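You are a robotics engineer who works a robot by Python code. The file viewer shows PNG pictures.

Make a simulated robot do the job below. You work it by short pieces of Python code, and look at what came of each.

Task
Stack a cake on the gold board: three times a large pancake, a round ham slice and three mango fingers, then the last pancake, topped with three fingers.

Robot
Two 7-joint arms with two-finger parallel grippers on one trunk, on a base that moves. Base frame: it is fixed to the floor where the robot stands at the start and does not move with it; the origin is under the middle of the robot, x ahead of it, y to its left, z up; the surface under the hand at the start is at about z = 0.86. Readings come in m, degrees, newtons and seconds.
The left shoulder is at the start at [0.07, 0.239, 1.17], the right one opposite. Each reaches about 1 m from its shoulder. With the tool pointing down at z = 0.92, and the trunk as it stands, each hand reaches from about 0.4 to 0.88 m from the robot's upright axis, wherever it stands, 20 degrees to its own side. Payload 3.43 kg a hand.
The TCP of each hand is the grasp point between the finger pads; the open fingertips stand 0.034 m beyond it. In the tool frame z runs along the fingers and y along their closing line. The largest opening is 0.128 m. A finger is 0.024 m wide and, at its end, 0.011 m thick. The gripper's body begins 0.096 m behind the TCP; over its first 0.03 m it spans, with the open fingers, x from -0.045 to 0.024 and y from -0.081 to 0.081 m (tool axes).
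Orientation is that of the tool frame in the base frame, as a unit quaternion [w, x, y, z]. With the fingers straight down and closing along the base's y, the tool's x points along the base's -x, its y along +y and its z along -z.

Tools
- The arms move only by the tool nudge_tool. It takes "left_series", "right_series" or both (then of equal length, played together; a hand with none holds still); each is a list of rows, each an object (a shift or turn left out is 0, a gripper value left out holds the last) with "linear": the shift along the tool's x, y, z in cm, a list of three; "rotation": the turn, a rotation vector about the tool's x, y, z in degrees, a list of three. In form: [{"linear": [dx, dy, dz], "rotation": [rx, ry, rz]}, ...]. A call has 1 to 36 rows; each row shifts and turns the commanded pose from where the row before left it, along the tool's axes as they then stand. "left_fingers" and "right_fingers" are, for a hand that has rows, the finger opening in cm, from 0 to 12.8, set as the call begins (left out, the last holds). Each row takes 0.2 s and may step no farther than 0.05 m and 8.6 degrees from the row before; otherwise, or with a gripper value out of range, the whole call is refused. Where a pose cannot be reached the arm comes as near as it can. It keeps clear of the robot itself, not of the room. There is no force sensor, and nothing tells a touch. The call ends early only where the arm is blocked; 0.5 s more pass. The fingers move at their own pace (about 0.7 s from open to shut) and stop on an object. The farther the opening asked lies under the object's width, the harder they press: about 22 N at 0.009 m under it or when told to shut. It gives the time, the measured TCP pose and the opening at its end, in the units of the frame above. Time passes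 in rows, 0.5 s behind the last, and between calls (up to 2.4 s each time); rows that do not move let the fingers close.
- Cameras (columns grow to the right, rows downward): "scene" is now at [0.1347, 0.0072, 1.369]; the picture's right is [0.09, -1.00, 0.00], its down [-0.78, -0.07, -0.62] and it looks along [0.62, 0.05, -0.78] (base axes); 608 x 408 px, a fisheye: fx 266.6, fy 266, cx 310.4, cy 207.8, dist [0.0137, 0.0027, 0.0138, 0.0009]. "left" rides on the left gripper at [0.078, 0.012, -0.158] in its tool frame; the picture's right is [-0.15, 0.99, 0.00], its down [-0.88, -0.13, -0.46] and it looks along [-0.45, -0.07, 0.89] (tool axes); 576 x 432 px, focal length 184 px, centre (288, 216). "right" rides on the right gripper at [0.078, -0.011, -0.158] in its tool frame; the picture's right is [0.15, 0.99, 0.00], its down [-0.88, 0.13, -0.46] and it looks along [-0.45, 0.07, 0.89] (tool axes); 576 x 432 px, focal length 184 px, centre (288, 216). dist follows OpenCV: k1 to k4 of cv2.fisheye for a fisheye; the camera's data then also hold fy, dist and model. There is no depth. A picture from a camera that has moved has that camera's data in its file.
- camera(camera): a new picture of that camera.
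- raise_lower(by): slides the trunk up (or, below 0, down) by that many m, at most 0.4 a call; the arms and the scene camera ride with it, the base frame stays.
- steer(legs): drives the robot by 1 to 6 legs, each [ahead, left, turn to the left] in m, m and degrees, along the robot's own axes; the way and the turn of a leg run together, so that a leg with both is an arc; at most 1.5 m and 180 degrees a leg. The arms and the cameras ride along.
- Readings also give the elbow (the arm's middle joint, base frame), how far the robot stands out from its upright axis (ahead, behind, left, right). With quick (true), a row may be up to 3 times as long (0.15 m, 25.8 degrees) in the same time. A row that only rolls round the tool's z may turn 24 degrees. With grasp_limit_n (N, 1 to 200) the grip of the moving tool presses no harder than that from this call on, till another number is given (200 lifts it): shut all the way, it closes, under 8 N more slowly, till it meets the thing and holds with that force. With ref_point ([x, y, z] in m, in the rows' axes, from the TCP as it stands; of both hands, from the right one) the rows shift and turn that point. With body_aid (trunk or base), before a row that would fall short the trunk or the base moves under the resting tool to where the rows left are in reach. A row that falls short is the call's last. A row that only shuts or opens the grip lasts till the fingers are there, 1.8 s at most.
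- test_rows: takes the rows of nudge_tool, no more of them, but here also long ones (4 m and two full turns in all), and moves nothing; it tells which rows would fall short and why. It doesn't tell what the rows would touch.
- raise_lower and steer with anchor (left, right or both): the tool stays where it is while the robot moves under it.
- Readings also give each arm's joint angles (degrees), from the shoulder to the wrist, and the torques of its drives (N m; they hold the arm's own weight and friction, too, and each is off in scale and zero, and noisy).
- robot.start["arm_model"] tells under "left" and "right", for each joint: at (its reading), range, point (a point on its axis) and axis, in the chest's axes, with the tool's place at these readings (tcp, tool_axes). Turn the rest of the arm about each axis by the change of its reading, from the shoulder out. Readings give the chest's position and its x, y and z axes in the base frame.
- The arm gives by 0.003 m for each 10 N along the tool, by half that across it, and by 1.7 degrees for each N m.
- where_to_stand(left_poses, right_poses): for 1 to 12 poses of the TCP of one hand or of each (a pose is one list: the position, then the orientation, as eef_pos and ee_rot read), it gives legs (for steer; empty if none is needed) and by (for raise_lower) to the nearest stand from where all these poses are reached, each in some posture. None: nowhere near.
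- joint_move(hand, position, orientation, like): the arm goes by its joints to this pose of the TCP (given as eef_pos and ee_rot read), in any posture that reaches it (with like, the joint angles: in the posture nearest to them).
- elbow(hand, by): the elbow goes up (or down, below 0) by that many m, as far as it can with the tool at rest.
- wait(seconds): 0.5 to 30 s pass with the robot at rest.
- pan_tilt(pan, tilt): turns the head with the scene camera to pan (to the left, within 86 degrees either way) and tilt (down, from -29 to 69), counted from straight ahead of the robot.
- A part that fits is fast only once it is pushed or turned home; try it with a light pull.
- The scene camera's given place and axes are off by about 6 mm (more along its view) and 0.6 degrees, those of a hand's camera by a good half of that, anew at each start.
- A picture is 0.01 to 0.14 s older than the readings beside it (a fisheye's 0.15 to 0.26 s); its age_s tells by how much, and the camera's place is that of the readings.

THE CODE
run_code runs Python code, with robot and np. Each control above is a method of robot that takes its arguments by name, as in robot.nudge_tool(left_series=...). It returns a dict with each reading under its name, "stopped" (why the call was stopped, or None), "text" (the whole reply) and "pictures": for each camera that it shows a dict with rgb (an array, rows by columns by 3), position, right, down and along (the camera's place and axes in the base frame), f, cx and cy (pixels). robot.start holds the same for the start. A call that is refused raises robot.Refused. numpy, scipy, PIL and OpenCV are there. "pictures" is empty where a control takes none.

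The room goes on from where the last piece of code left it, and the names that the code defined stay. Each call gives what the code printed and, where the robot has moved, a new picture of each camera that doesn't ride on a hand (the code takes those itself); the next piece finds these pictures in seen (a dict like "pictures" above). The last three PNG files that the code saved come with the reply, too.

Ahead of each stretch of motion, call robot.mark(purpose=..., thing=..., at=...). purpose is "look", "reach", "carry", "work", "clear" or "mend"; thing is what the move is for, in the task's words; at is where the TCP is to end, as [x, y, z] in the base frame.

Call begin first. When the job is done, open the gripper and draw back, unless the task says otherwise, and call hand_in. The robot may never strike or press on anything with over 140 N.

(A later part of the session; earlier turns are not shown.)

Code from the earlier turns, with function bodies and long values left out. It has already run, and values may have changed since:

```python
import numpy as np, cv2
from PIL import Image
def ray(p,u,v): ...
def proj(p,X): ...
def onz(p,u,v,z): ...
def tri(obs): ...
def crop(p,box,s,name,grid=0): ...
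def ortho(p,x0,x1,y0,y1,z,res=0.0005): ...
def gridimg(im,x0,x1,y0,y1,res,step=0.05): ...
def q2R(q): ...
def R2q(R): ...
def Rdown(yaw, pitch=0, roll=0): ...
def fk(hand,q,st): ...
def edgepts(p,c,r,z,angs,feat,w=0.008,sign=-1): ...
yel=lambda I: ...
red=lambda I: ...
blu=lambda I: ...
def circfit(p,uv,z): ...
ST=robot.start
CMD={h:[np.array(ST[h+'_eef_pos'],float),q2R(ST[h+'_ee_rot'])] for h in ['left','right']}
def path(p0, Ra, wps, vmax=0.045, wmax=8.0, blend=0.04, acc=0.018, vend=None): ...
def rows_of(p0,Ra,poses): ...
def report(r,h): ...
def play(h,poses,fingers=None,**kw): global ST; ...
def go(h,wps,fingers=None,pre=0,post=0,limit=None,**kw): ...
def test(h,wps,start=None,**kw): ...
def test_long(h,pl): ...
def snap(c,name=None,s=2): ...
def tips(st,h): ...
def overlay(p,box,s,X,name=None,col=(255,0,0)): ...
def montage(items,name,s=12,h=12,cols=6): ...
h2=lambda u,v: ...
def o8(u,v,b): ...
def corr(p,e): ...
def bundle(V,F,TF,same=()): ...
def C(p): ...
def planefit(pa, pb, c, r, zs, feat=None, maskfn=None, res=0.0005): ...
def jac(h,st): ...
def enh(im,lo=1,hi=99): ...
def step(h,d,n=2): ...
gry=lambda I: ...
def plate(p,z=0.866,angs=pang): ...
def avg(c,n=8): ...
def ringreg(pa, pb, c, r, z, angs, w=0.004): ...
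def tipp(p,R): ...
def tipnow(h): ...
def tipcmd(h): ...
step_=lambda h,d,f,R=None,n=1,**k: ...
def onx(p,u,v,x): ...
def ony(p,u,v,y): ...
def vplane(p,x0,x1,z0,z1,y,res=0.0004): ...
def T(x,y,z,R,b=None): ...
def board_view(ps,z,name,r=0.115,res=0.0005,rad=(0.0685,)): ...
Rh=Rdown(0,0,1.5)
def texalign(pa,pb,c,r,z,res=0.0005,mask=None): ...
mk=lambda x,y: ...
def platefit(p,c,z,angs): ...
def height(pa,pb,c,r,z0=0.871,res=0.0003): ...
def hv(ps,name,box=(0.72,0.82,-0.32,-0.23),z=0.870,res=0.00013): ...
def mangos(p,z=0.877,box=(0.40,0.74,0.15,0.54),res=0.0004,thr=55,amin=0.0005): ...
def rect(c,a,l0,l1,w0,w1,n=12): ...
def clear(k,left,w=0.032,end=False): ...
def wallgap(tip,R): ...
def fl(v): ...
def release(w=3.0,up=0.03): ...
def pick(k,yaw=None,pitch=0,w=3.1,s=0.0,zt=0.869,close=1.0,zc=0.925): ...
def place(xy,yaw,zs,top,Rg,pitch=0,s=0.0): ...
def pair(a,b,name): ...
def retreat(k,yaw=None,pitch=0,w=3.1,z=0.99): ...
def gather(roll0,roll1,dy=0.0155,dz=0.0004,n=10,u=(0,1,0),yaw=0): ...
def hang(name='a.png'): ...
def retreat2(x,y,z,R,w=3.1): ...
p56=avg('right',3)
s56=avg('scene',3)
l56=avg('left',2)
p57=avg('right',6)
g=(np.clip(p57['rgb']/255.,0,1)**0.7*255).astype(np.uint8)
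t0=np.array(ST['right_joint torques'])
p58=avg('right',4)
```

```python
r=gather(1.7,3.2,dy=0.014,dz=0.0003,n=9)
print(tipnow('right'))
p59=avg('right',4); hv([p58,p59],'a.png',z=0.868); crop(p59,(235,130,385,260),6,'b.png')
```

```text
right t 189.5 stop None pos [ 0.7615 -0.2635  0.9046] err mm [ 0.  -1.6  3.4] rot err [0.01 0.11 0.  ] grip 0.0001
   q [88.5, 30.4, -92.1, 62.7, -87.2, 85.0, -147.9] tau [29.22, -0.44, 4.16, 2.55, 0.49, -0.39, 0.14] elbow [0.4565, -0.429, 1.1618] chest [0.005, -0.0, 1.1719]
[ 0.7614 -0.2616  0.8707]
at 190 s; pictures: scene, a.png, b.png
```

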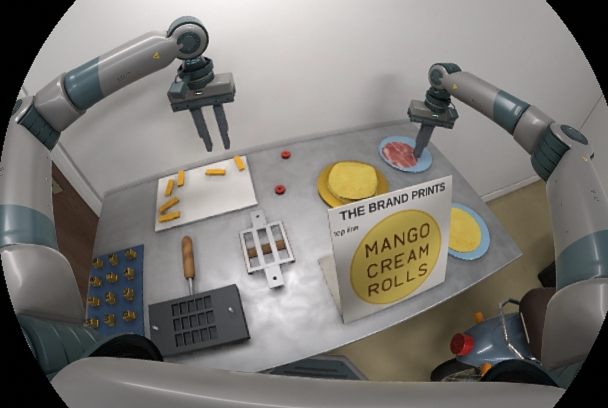

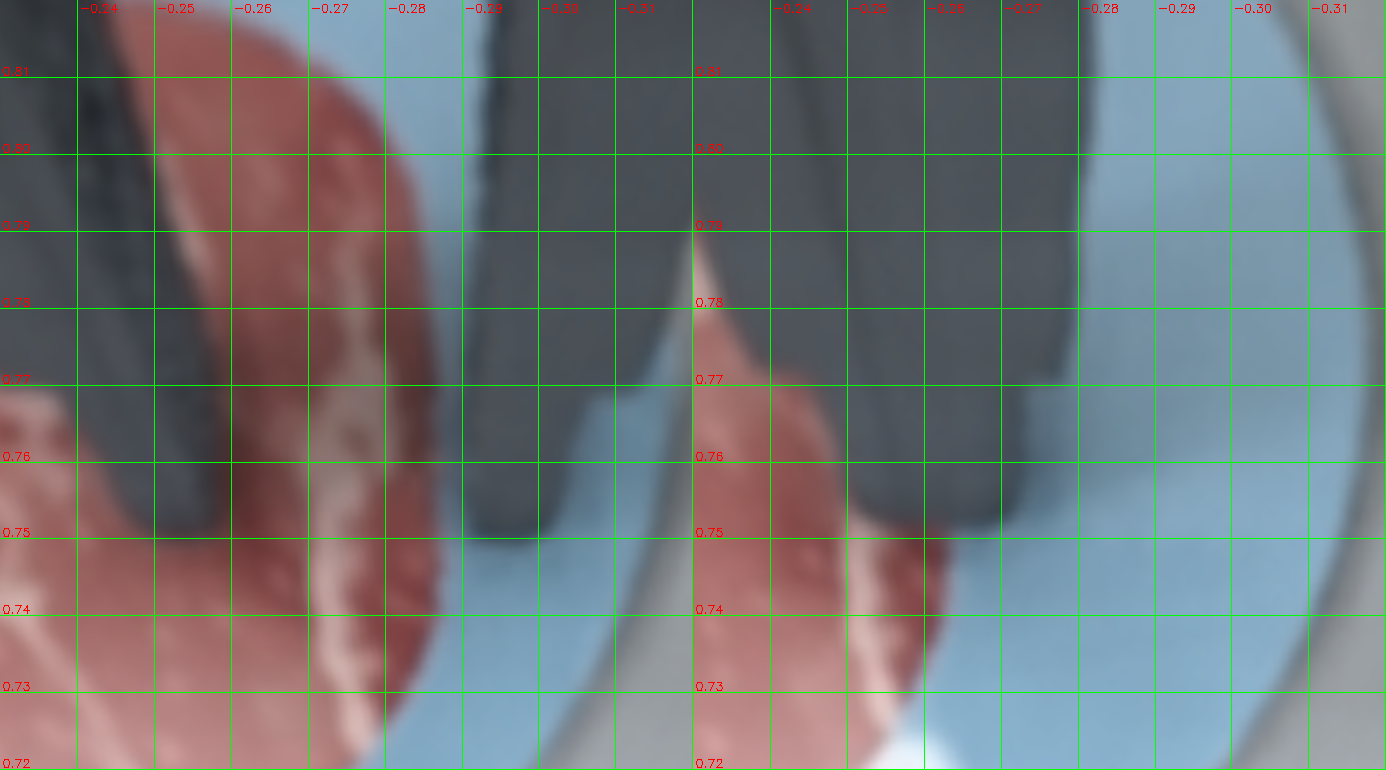

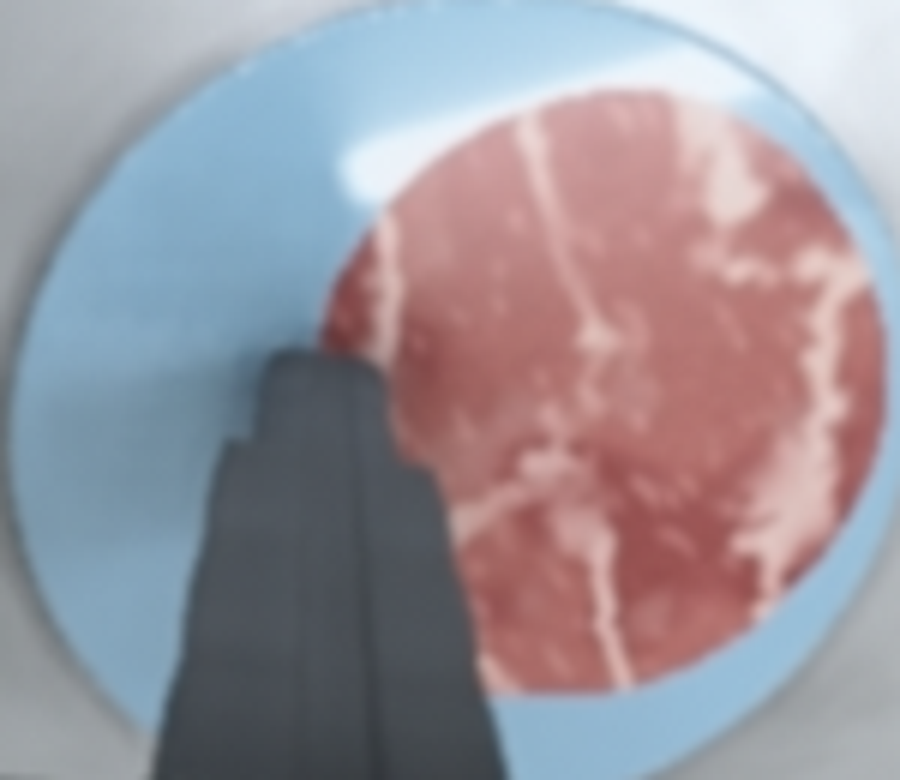

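```python
robot.mark(purpose='mend',thing='round ham slice',at=[0.762,-0.249,0.901])
Rz=Rdown(0,0,0)
t=tipcmd('right')
ps=path(*CMD['right'],[T(t[0],t[1],0.878,Rdown(0,0,2),0.004)],acc=0.006)
r=play('right',ps,None)
t0=np.array(ST['right_joint torques'])
r=go('right',[T(0.7615,-0.248,0.879,Rz,0.006),T(0.7615,-0.248,0.8666,Rz)],fingers=3.2,limit=12,vmax=0.008,acc=0.005,vend=0.0015)
print(tipnow('right'),np.array(ST['right_joint torques'])-t0)
p60=avg('right',4); hv([p58,p60],'a.png',z=0.868,box=(0.72,0.82,-0.30,-0.21)); crop(p60,(235,130,405,260),6,'b.png')
```

```text
right t 190.4 stop None pos [ 0.7625 -0.2621  0.9121] err mm [ 1.  -0.9  0.1] rot err [0.29 0.   0.  ] grip 0.0001
   q [89.3, 30.2, -92.3, 63.1, -87.5, 85.9, -147.3] tau [32.86, -0.98, 5.47, 1.67, 0.33, -0.05, 0.15] elbow [0.4578, -0.4269, 1.1652] chest [0.0054, -0.0, 1.1718]
right t 191.5 stop None pos [ 0.7615 -0.2484  0.9039] err mm [ 0.  -0.4  3.3] rot err [0. 0. 0.] grip 0.0323
   q [89.1, 28.4, -93.4, 63.3, -89.1, 86.0, -145.0] tau [29.31, -0.87, 4.19, 2.06, 0.21, -0.32, 0.0] elbow [0.4617, -0.4161, 1.1633] chest [0.0051, 0.0001, 1.172]
[ 0.7615 -0.2484  0.8699] [-3.55  0.11 -1.28  0.39 -0.12 -0.27 -0.15]
at 192 s; pictures: scene, a.png, b.png
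```

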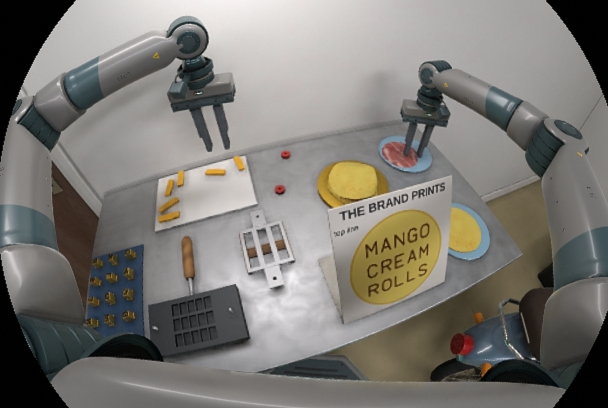

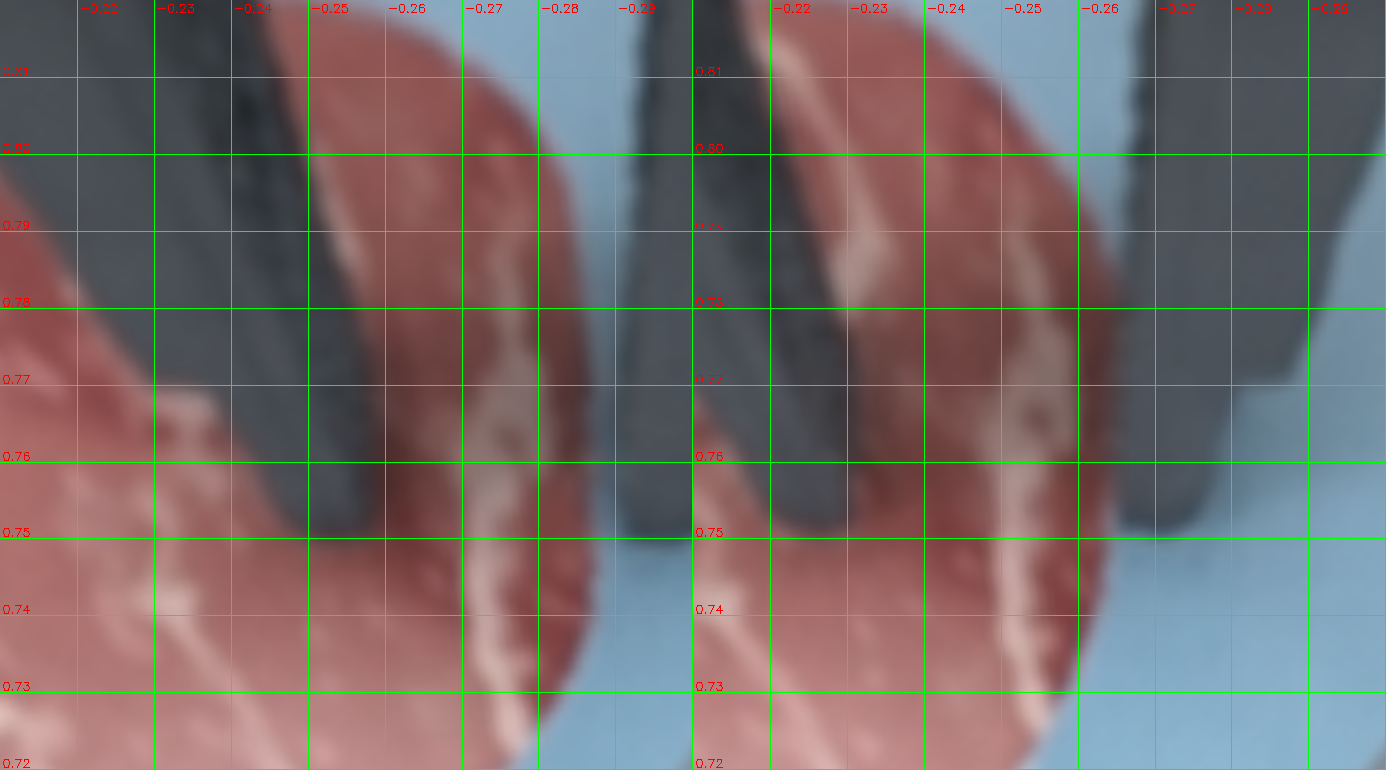

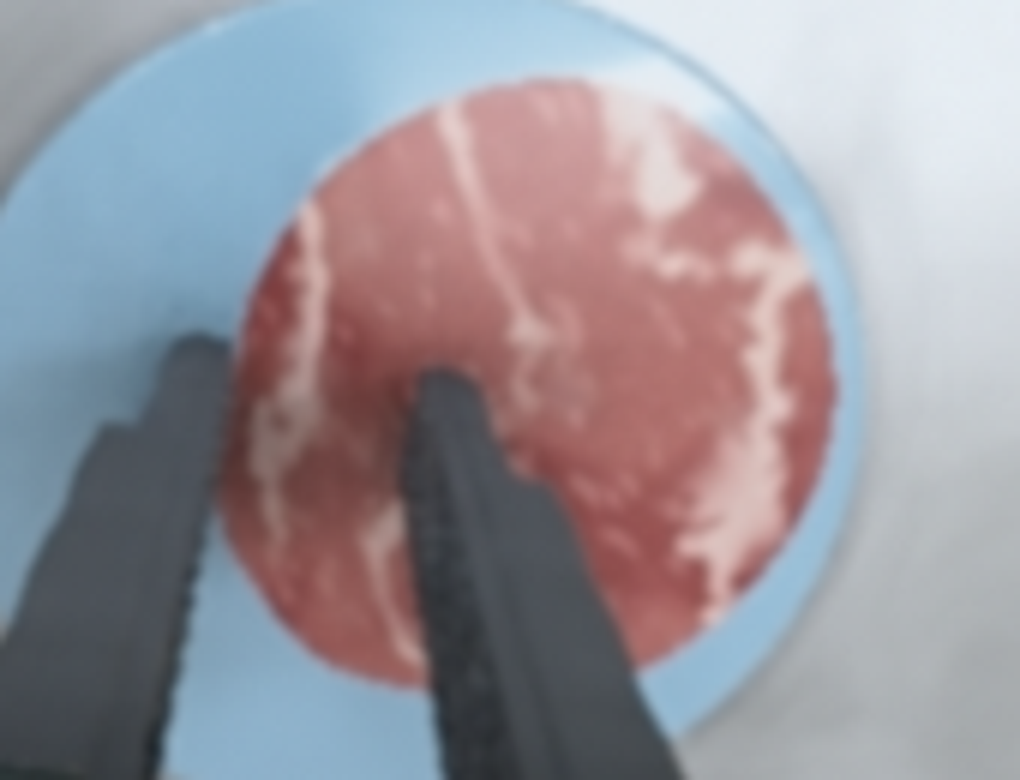

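```python
r=go('right',[],fingers=1.6,pre=1,limit=8)
p61=avg('right',4); hv([p60,p61],'a.png',z=0.868,box=(0.72,0.82,-0.30,-0.21)); crop(p61,(235,130,405,260),6,'b.png')
```

```text
right t 192.9 stop None pos [ 0.7616 -0.2483  0.9039] err mm [ 0.1 -0.3  3.3] rot err [ 0.11 -0.23  0.  ] grip 0.0151
   q [89.1, 28.4, -93.3, 63.3, -89.1, 85.8, -145.1] tau [28.28, 0.27, 3.88, 2.66, 0.24, 0.0, 0.15] elbow [0.4617, -0.4142, 1.1649] chest [0.0043, 0.0019, 1.1722]
at 193 s; pictures: scene, a.png, b.png
```

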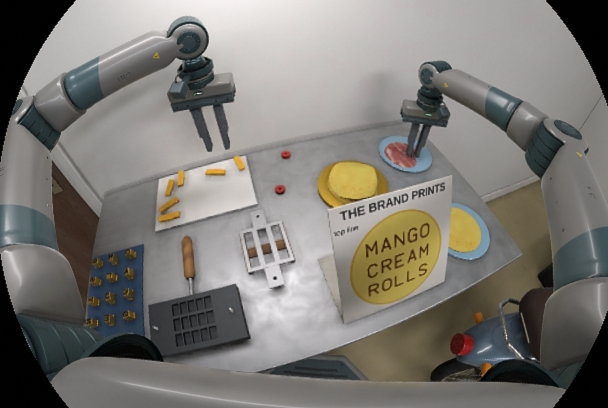

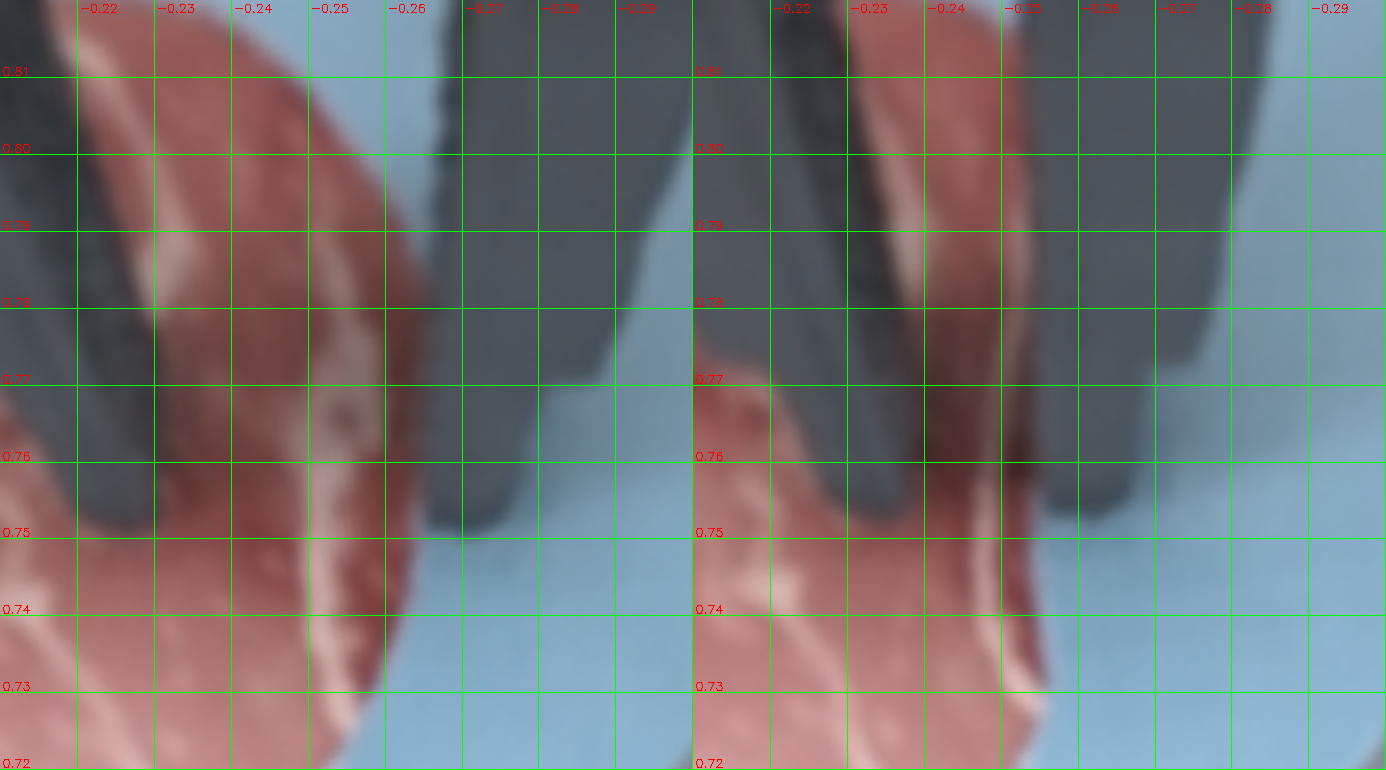

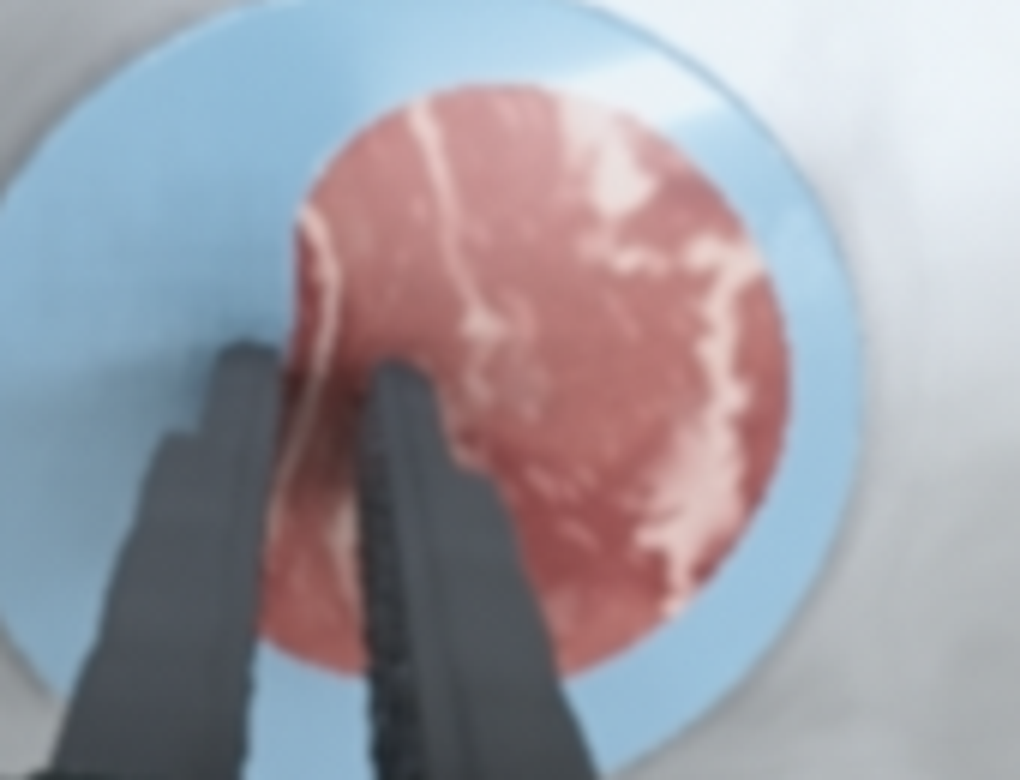

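```python
r=go('right',[],fingers=0.0,pre=1,limit=8)
p62=avg('right',4); hv([p61,p62],'a.png',z=0.868,box=(0.72,0.82,-0.30,-0.21)); crop(p62,(235,130,405,260),6,'b.png')
```

```text
right t 194.1 stop None pos [ 0.7614 -0.2484  0.904 ] err mm [-0.1 -0.4  3.4] rot err [ 0.23 -0.23  0.  ] grip 0.0001
   q [89.1, 28.5, -93.3, 63.5, -89.1, 85.8, -145.0] tau [28.68, 0.61, 3.01, 2.22, 0.32, -0.12, 0.16] elbow [0.4617, -0.4142, 1.1649] chest [0.0043, 0.0019, 1.1722]
at 194 s; pictures: scene, a.png, b.png
```

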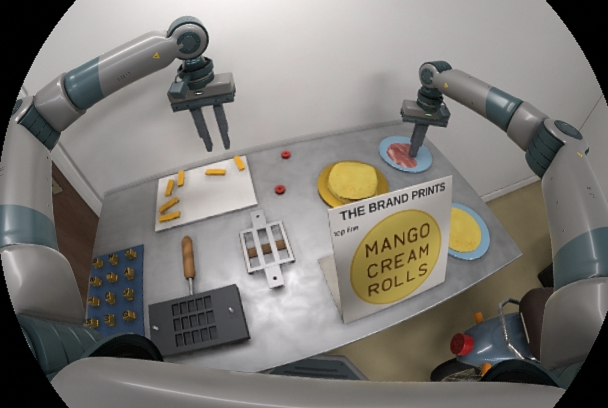

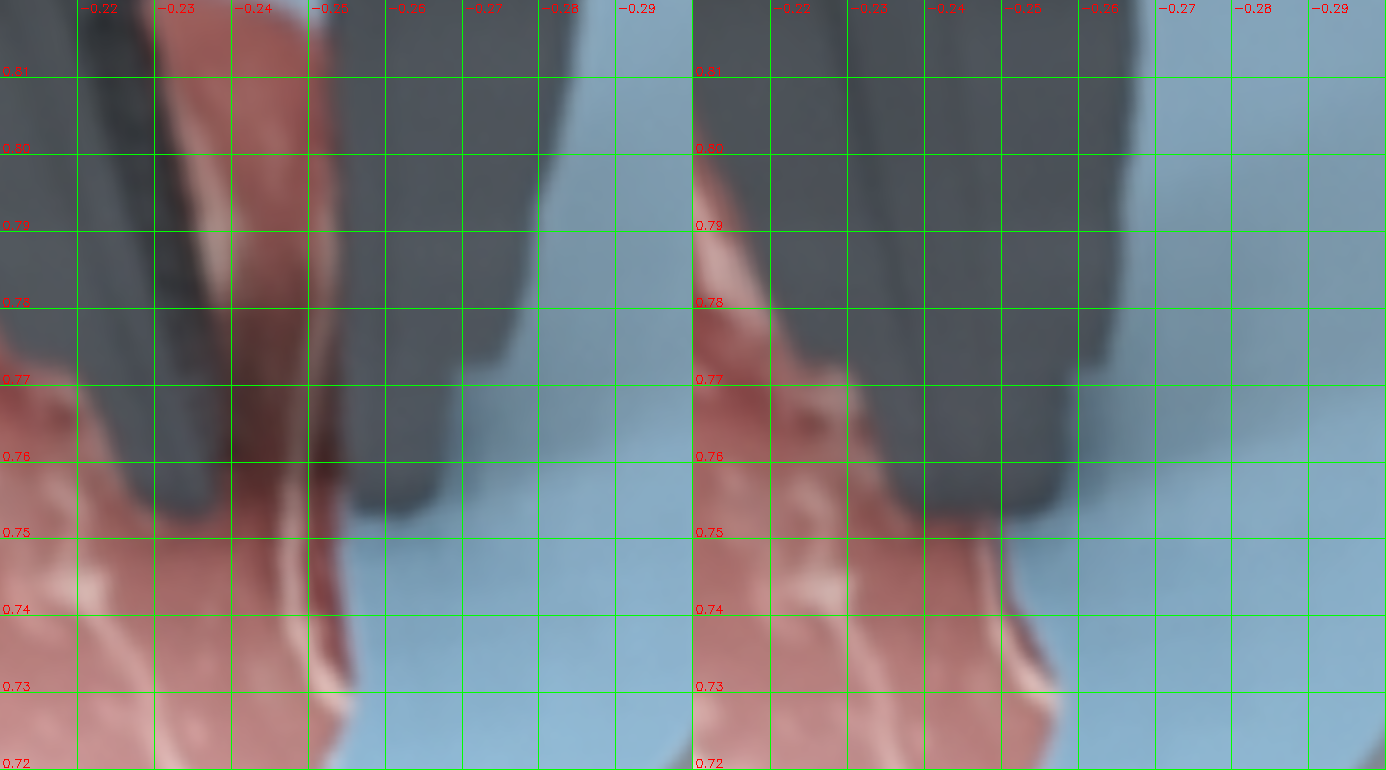

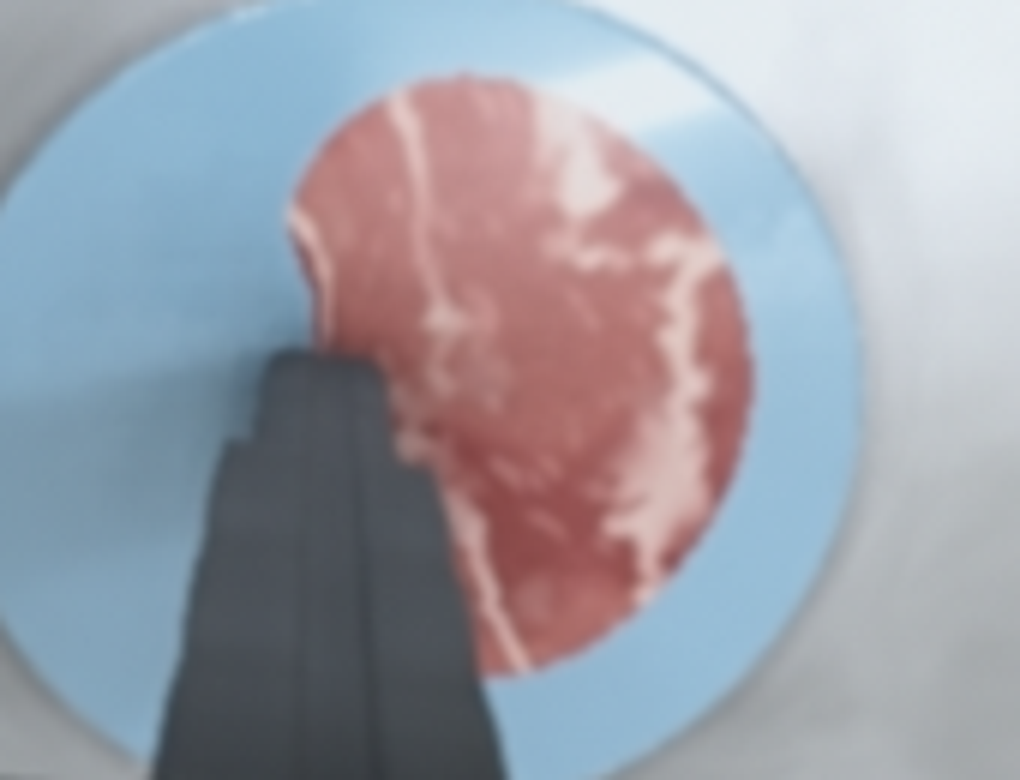

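```python
robot.mark(purpose='mend',thing='round ham slice',at=[0.762,-0.248,0.917])
t=tipcmd('right')
r=go('right',[T(t[0],t[1],0.883,Rz)],acc=0.003,vmax=0.008)
p63=avg('right',4); hv([p62,p63],'a.png',z=0.868,box=(0.68,0.85,-0.325,-0.14),res=0.00027); crop(p63,(235,130,405,260),6,'b.png')
```

```text
right t 195.3 stop None pos [ 0.7615 -0.2484  0.9164] err mm [ 0.  -0.4 -0.6] rot err [ 0.11 -0.11  0.  ] grip 0.0001
   q [90.1, 28.7, -93.0, 63.8, -88.7, 86.9, -144.9] tau [32.95, -0.32, 5.4, 2.35, 0.42, -0.07, 0.13] elbow [0.4631, -0.4147, 1.1699] chest [0.0064, -0.0001, 1.171]
at 195 s; pictures: scene, a.png, b.png
```

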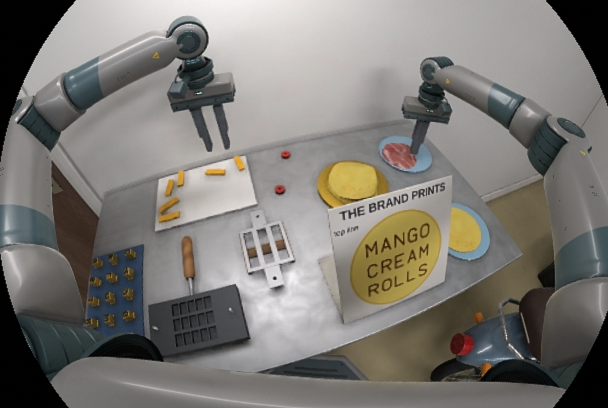

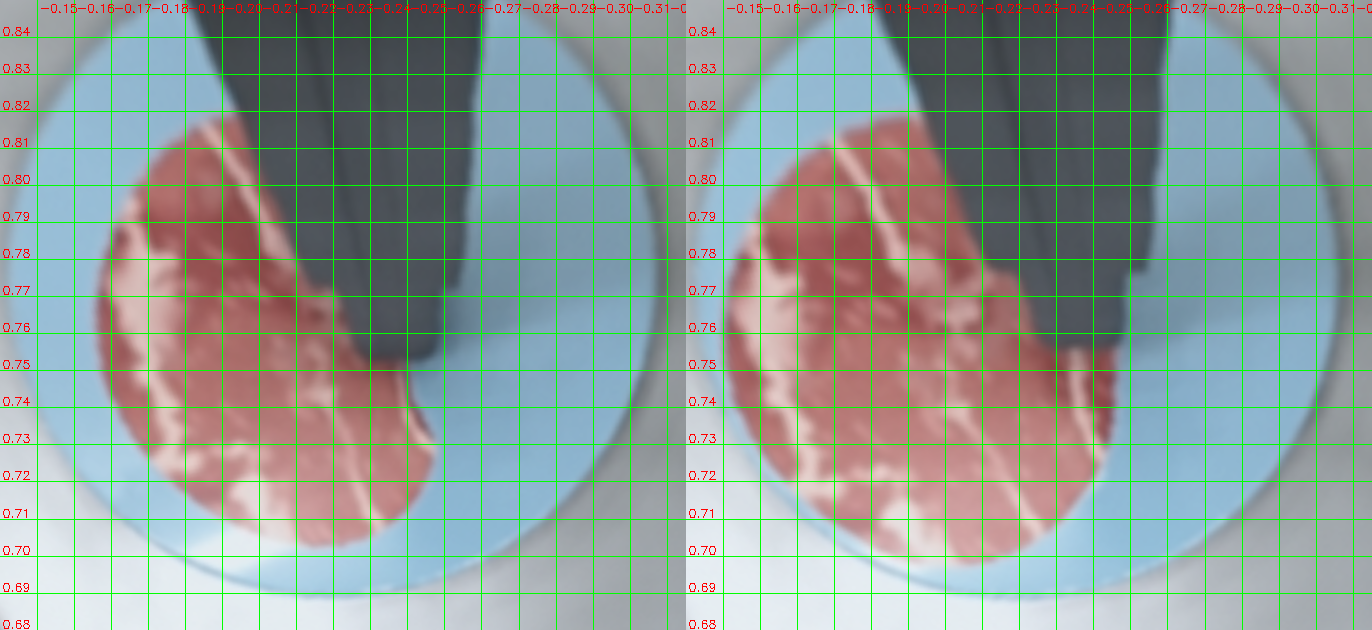

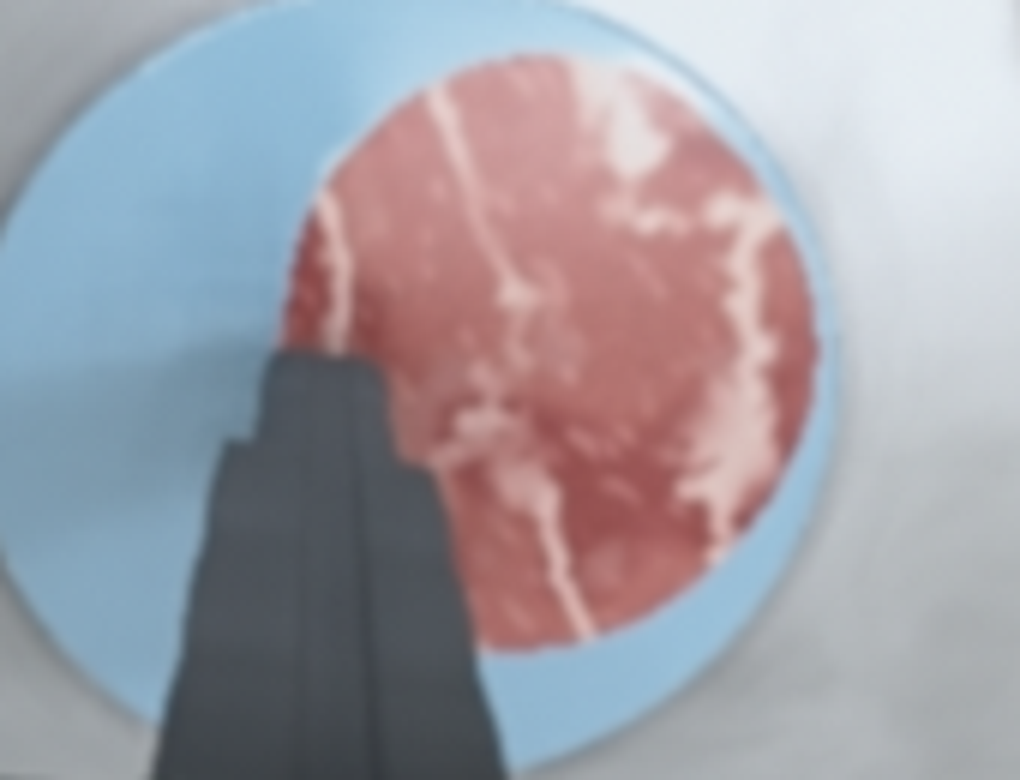

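```python
robot.mark(purpose='mend',thing='round ham slice',at=[0.773,-0.322,0.901])
t0=np.array(ST['right_joint torques'])
r=go('right',[T(0.759,-0.2535,0.877,Rz,0.004),T(0.759,-0.2535,0.8672,Rz)],fingers=1.7,limit=12,vmax=0.008,acc=0.005,vend=0.0015)
print(tipnow('right'),np.array(ST['right_joint torques'])-t0)
p64=avg('right',3); hv([p63,p64],'a.png',z=0.869,box=(0.72,0.82,-0.30,-0.21))
```

```text
right t 196.5 stop None pos [ 0.7596 -0.2538  0.9032] err mm [ 0.6 -0.3  2. ] rot err [ 0.11 -0.11  0.  ] grip 0.0168
   q [89.0, 29.3, -93.2, 64.2, -89.2, 85.9, -145.1] tau [29.49, -1.58, 5.05, 1.5, 0.33, -0.26, 0.08] elbow [0.4612, -0.4207, 1.165] chest [0.0059, 0.0, 1.1712]
[ 0.7597 -0.2537  0.8692] [-3.46 -1.26 -0.35 -0.85 -0.09 -0.19 -0.05]
at 197 s; pictures: scene, a.png
```

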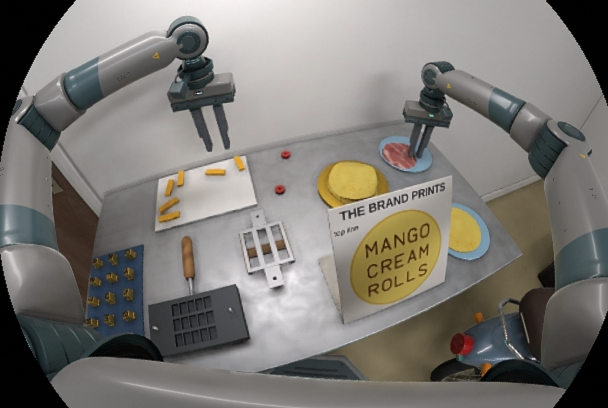

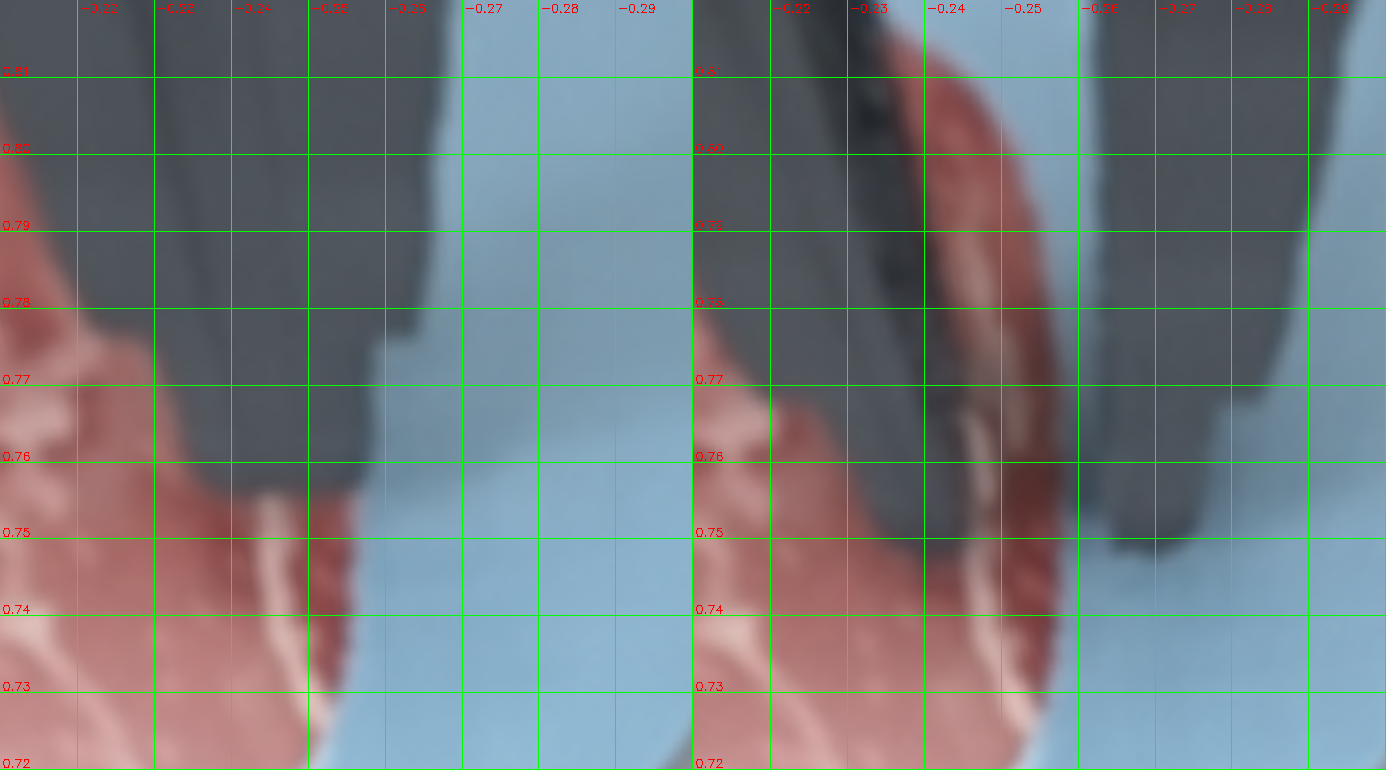

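```python
print(tipnow('right'), tipcmd('right'))
```

```text
[ 0.7597 -0.2537  0.8692] [ 0.759  -0.2535  0.8672]
at 197 s; pictures: none, as the robot has not moved
```

```python
pR0=avg('right',4); pS0=avg('scene',4)
hv([pR0,pS0],'a.png',box=(0.68,0.87,-0.34,-0.13),z=0.869,res=0.0003)
crop(pR0,(160,90,400,290),4,'b.png')
Image.fromarray(pS0['rgb']).resize((1216,816),Image.BICUBIC).save('c.png')
print(ST['right_joint torques'])
```

```text
[29.49, -1.58, 5.05, 1.5, 0.33, -0.26, 0.08]
at 197 s; pictures: a.png, b.png, c.png
```

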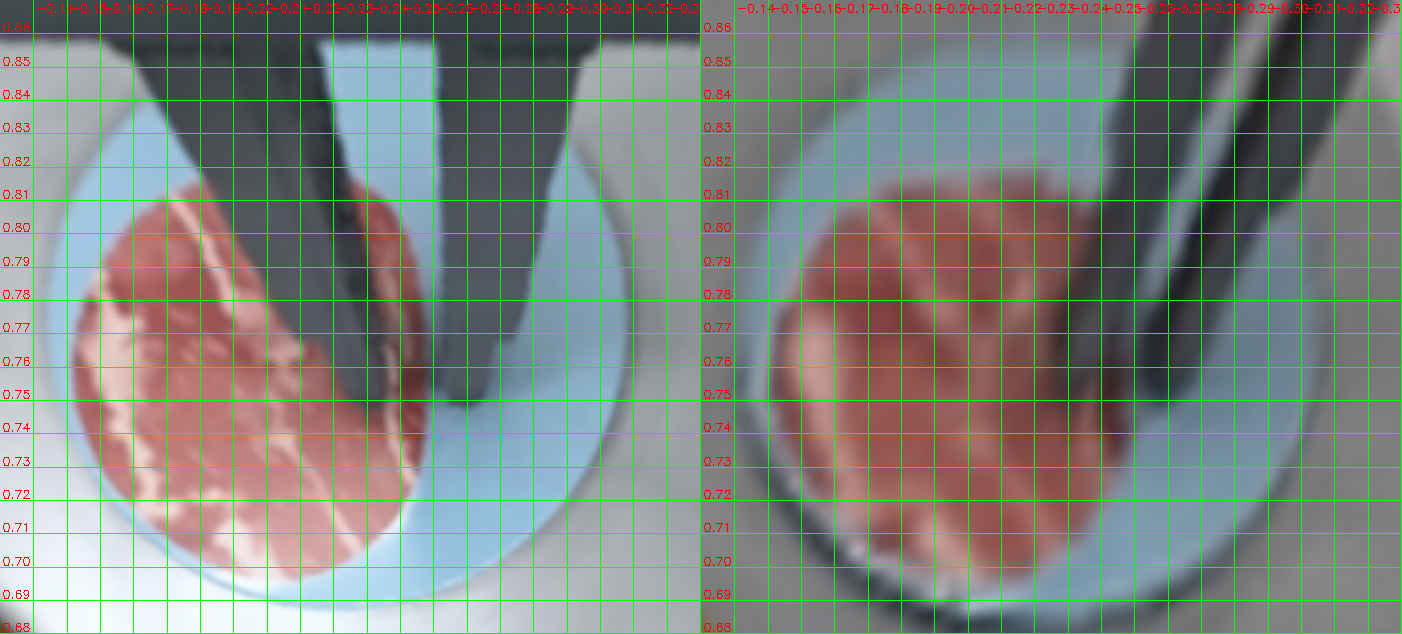

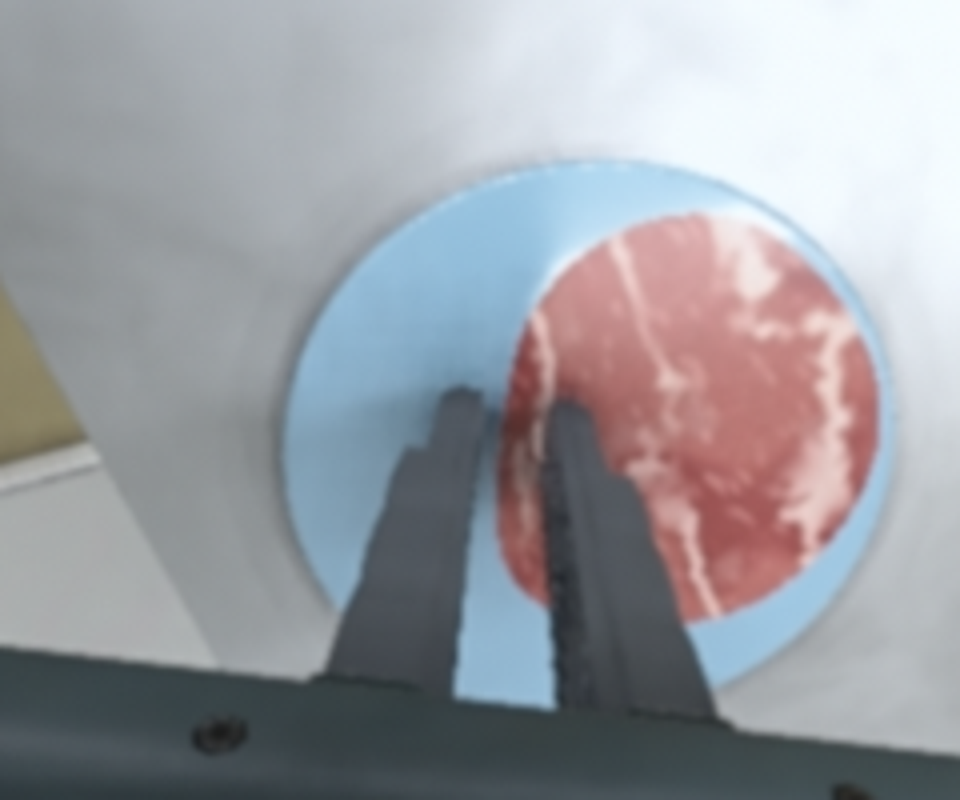

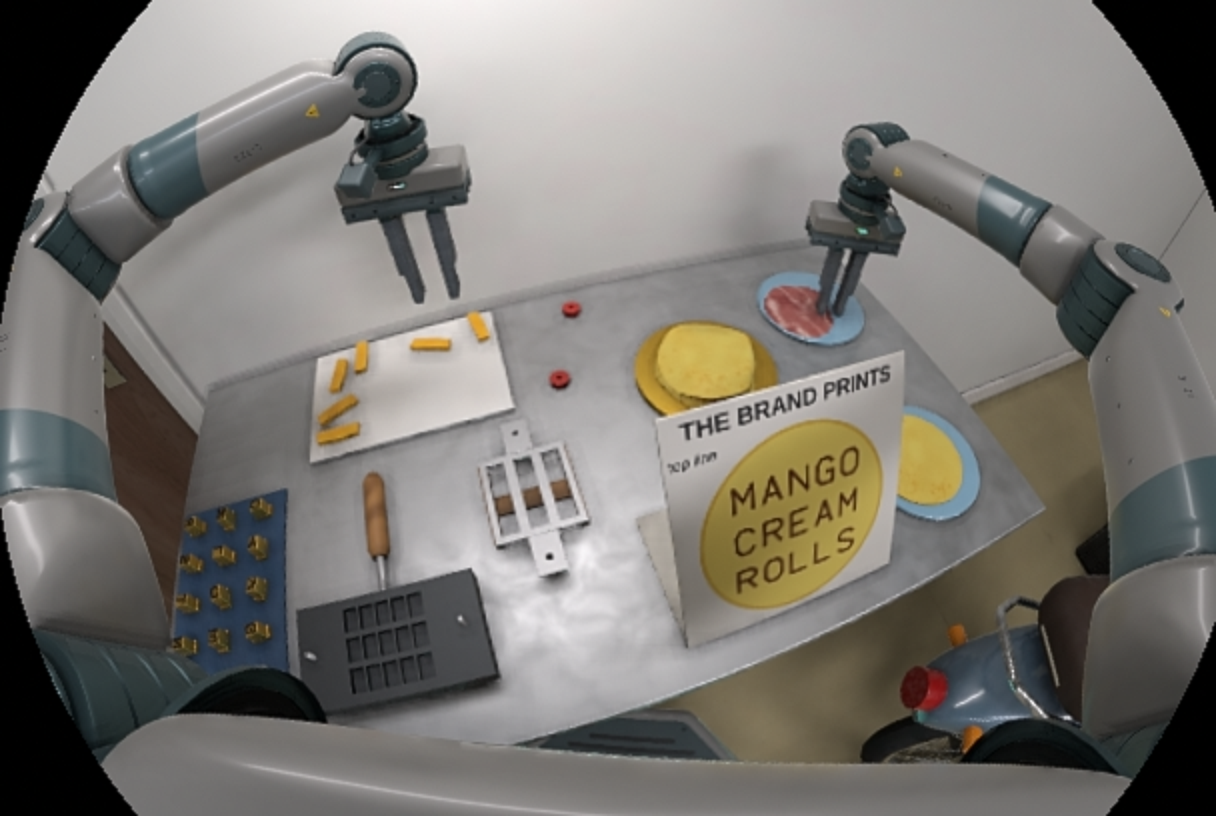

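```python
e=T(0.771,-0.3195,0.8672,Rz)
robot.mark(purpose='work',thing='ham slice',at=fl(e[0]))
go('right',[e],vmax=0.009,acc=0.003)
print(tipnow('right'),ST['right_joint torques'])
pR1=avg('right',4); pS1=avg('scene',4)
hv([pR1,pS1],'a.png',box=(0.68,0.87,-0.36,-0.13),z=0.869,res=0.0003)
crop(pR1,(160,90,400,290),4,'b.png')
```

```text
right t 199.1 stop None pos [ 0.7712 -0.3197  0.9029] err mm [ 0.2 -0.2  1.7] rot err [0.46 0.   0.  ] grip 0.0173
   q [88.7, 32.2, -92.7, 58.2, -88.9, 86.1, -153.9] tau [30.26, 0.32, 4.2, 2.22, 0.18, -0.18, 0.08] elbow [0.449, -0.4406, 1.161] chest [0.0059, 0.0, 1.1711]
[ 0.7712 -0.3194  0.8689] [30.26, 0.32, 4.2, 2.22, 0.18, -0.18, 0.08]
at 199 s; pictures: scene, a.png, b.png
```

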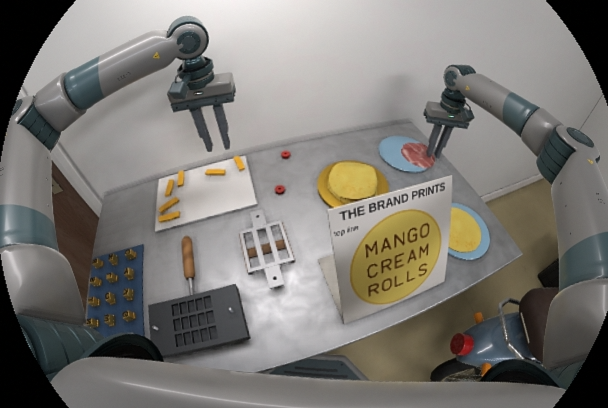

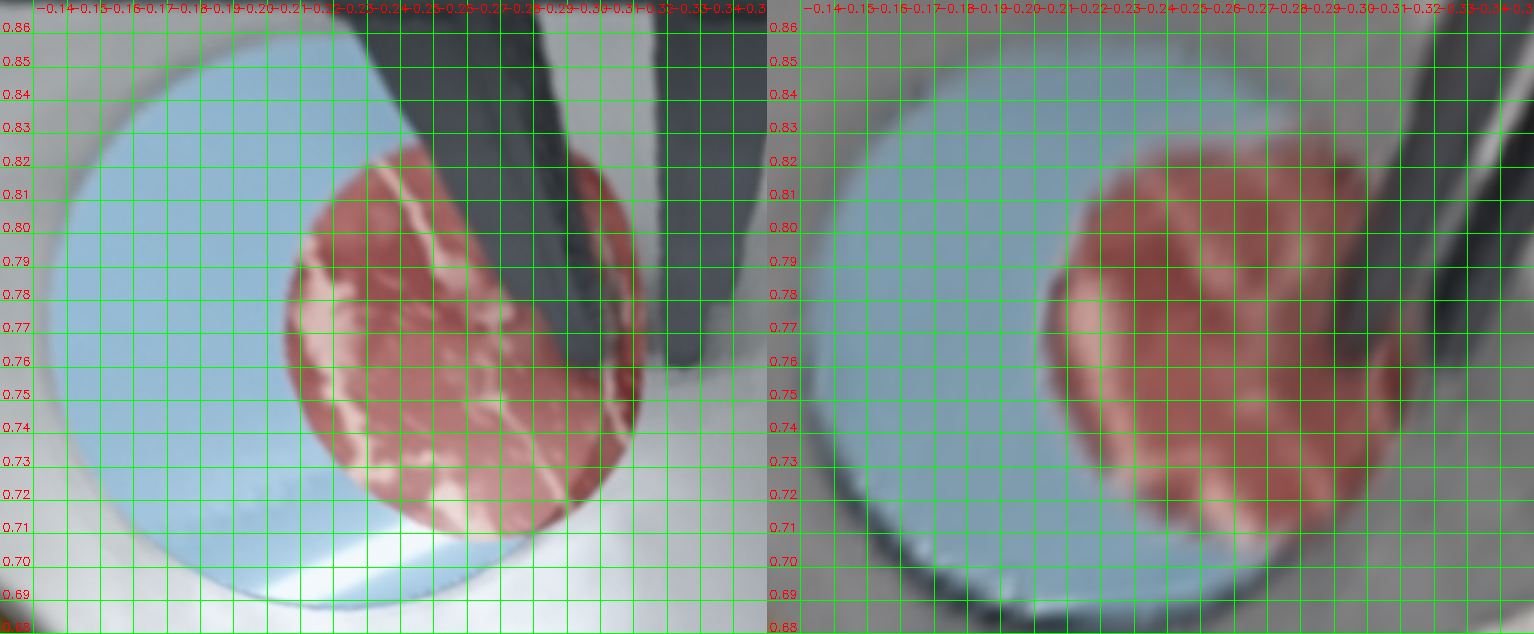

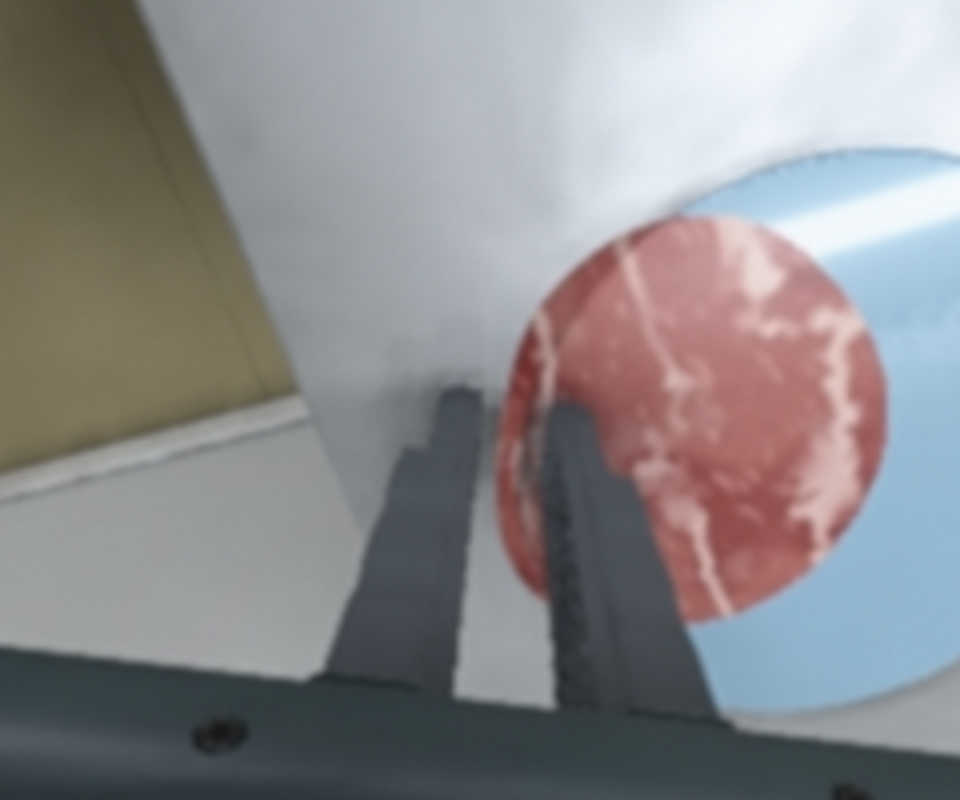

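```python
from scipy.optimize import least_squares
def platefit(p,c,z=0.8678,angs=None,R=0.0865):
    pc=C(p);pts=[]
    im=p['rgb'].astype(np.float32)
    blue=(im[...,2]-im[...,0])/(im.sum(2)/3+1)
    for a in np.radians(angs):
        rs=np.arange(R-0.008,R+0.008,0.0002)
        P=np.c_[c[0]+rs*np.cos(a),c[1]+rs*np.sin(a),np.full(len(rs),z)]
        uv=proj(pc,P).astype(np.float32)
        v=cv2.remap(blue,uv[None,:,0],uv[None,:,1],cv2.INTER_LINEAR)[0]
        hi,lo=v[:12].mean(),v[-12:].mean()
        if hi-lo<0.12 or hi<0.2: continue
        i=np.argmax(v<(hi+lo)/2)
        pts.append(P[i,:2])
    pts=np.array(pts)
    f=least_squares(lambda q:np.linalg.norm(pts-q[:2],axis=1)-q[2],[c[0],c[1],R],loss='soft_l1',f_scale=0.0005)
    return np.round(f.x,4),len(pts),np.round(np.abs(f.fun).mean()*1000,2)
print(platefit(pR0,(0.775,-0.232),angs=np.arange(0,360,4)))
print(platefit(pR1,(0.775,-0.232),angs=np.arange(0,360,4)))
hv([pR1,pS1],'a.png',box=(0.71,0.83,-0.355,-0.265),z=0.869,res=0.00015)
crop(pR1,(250,150,330,260),10,'b.png')
```

```text
(array([ 0.7749, -0.231 ,  0.0879]), 50, np.float64(0.26))
(array([ 0.7741, -0.2306,  0.0872]), 49, np.float64(0.36))
at 199 s; pictures: a.png, b.png
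```

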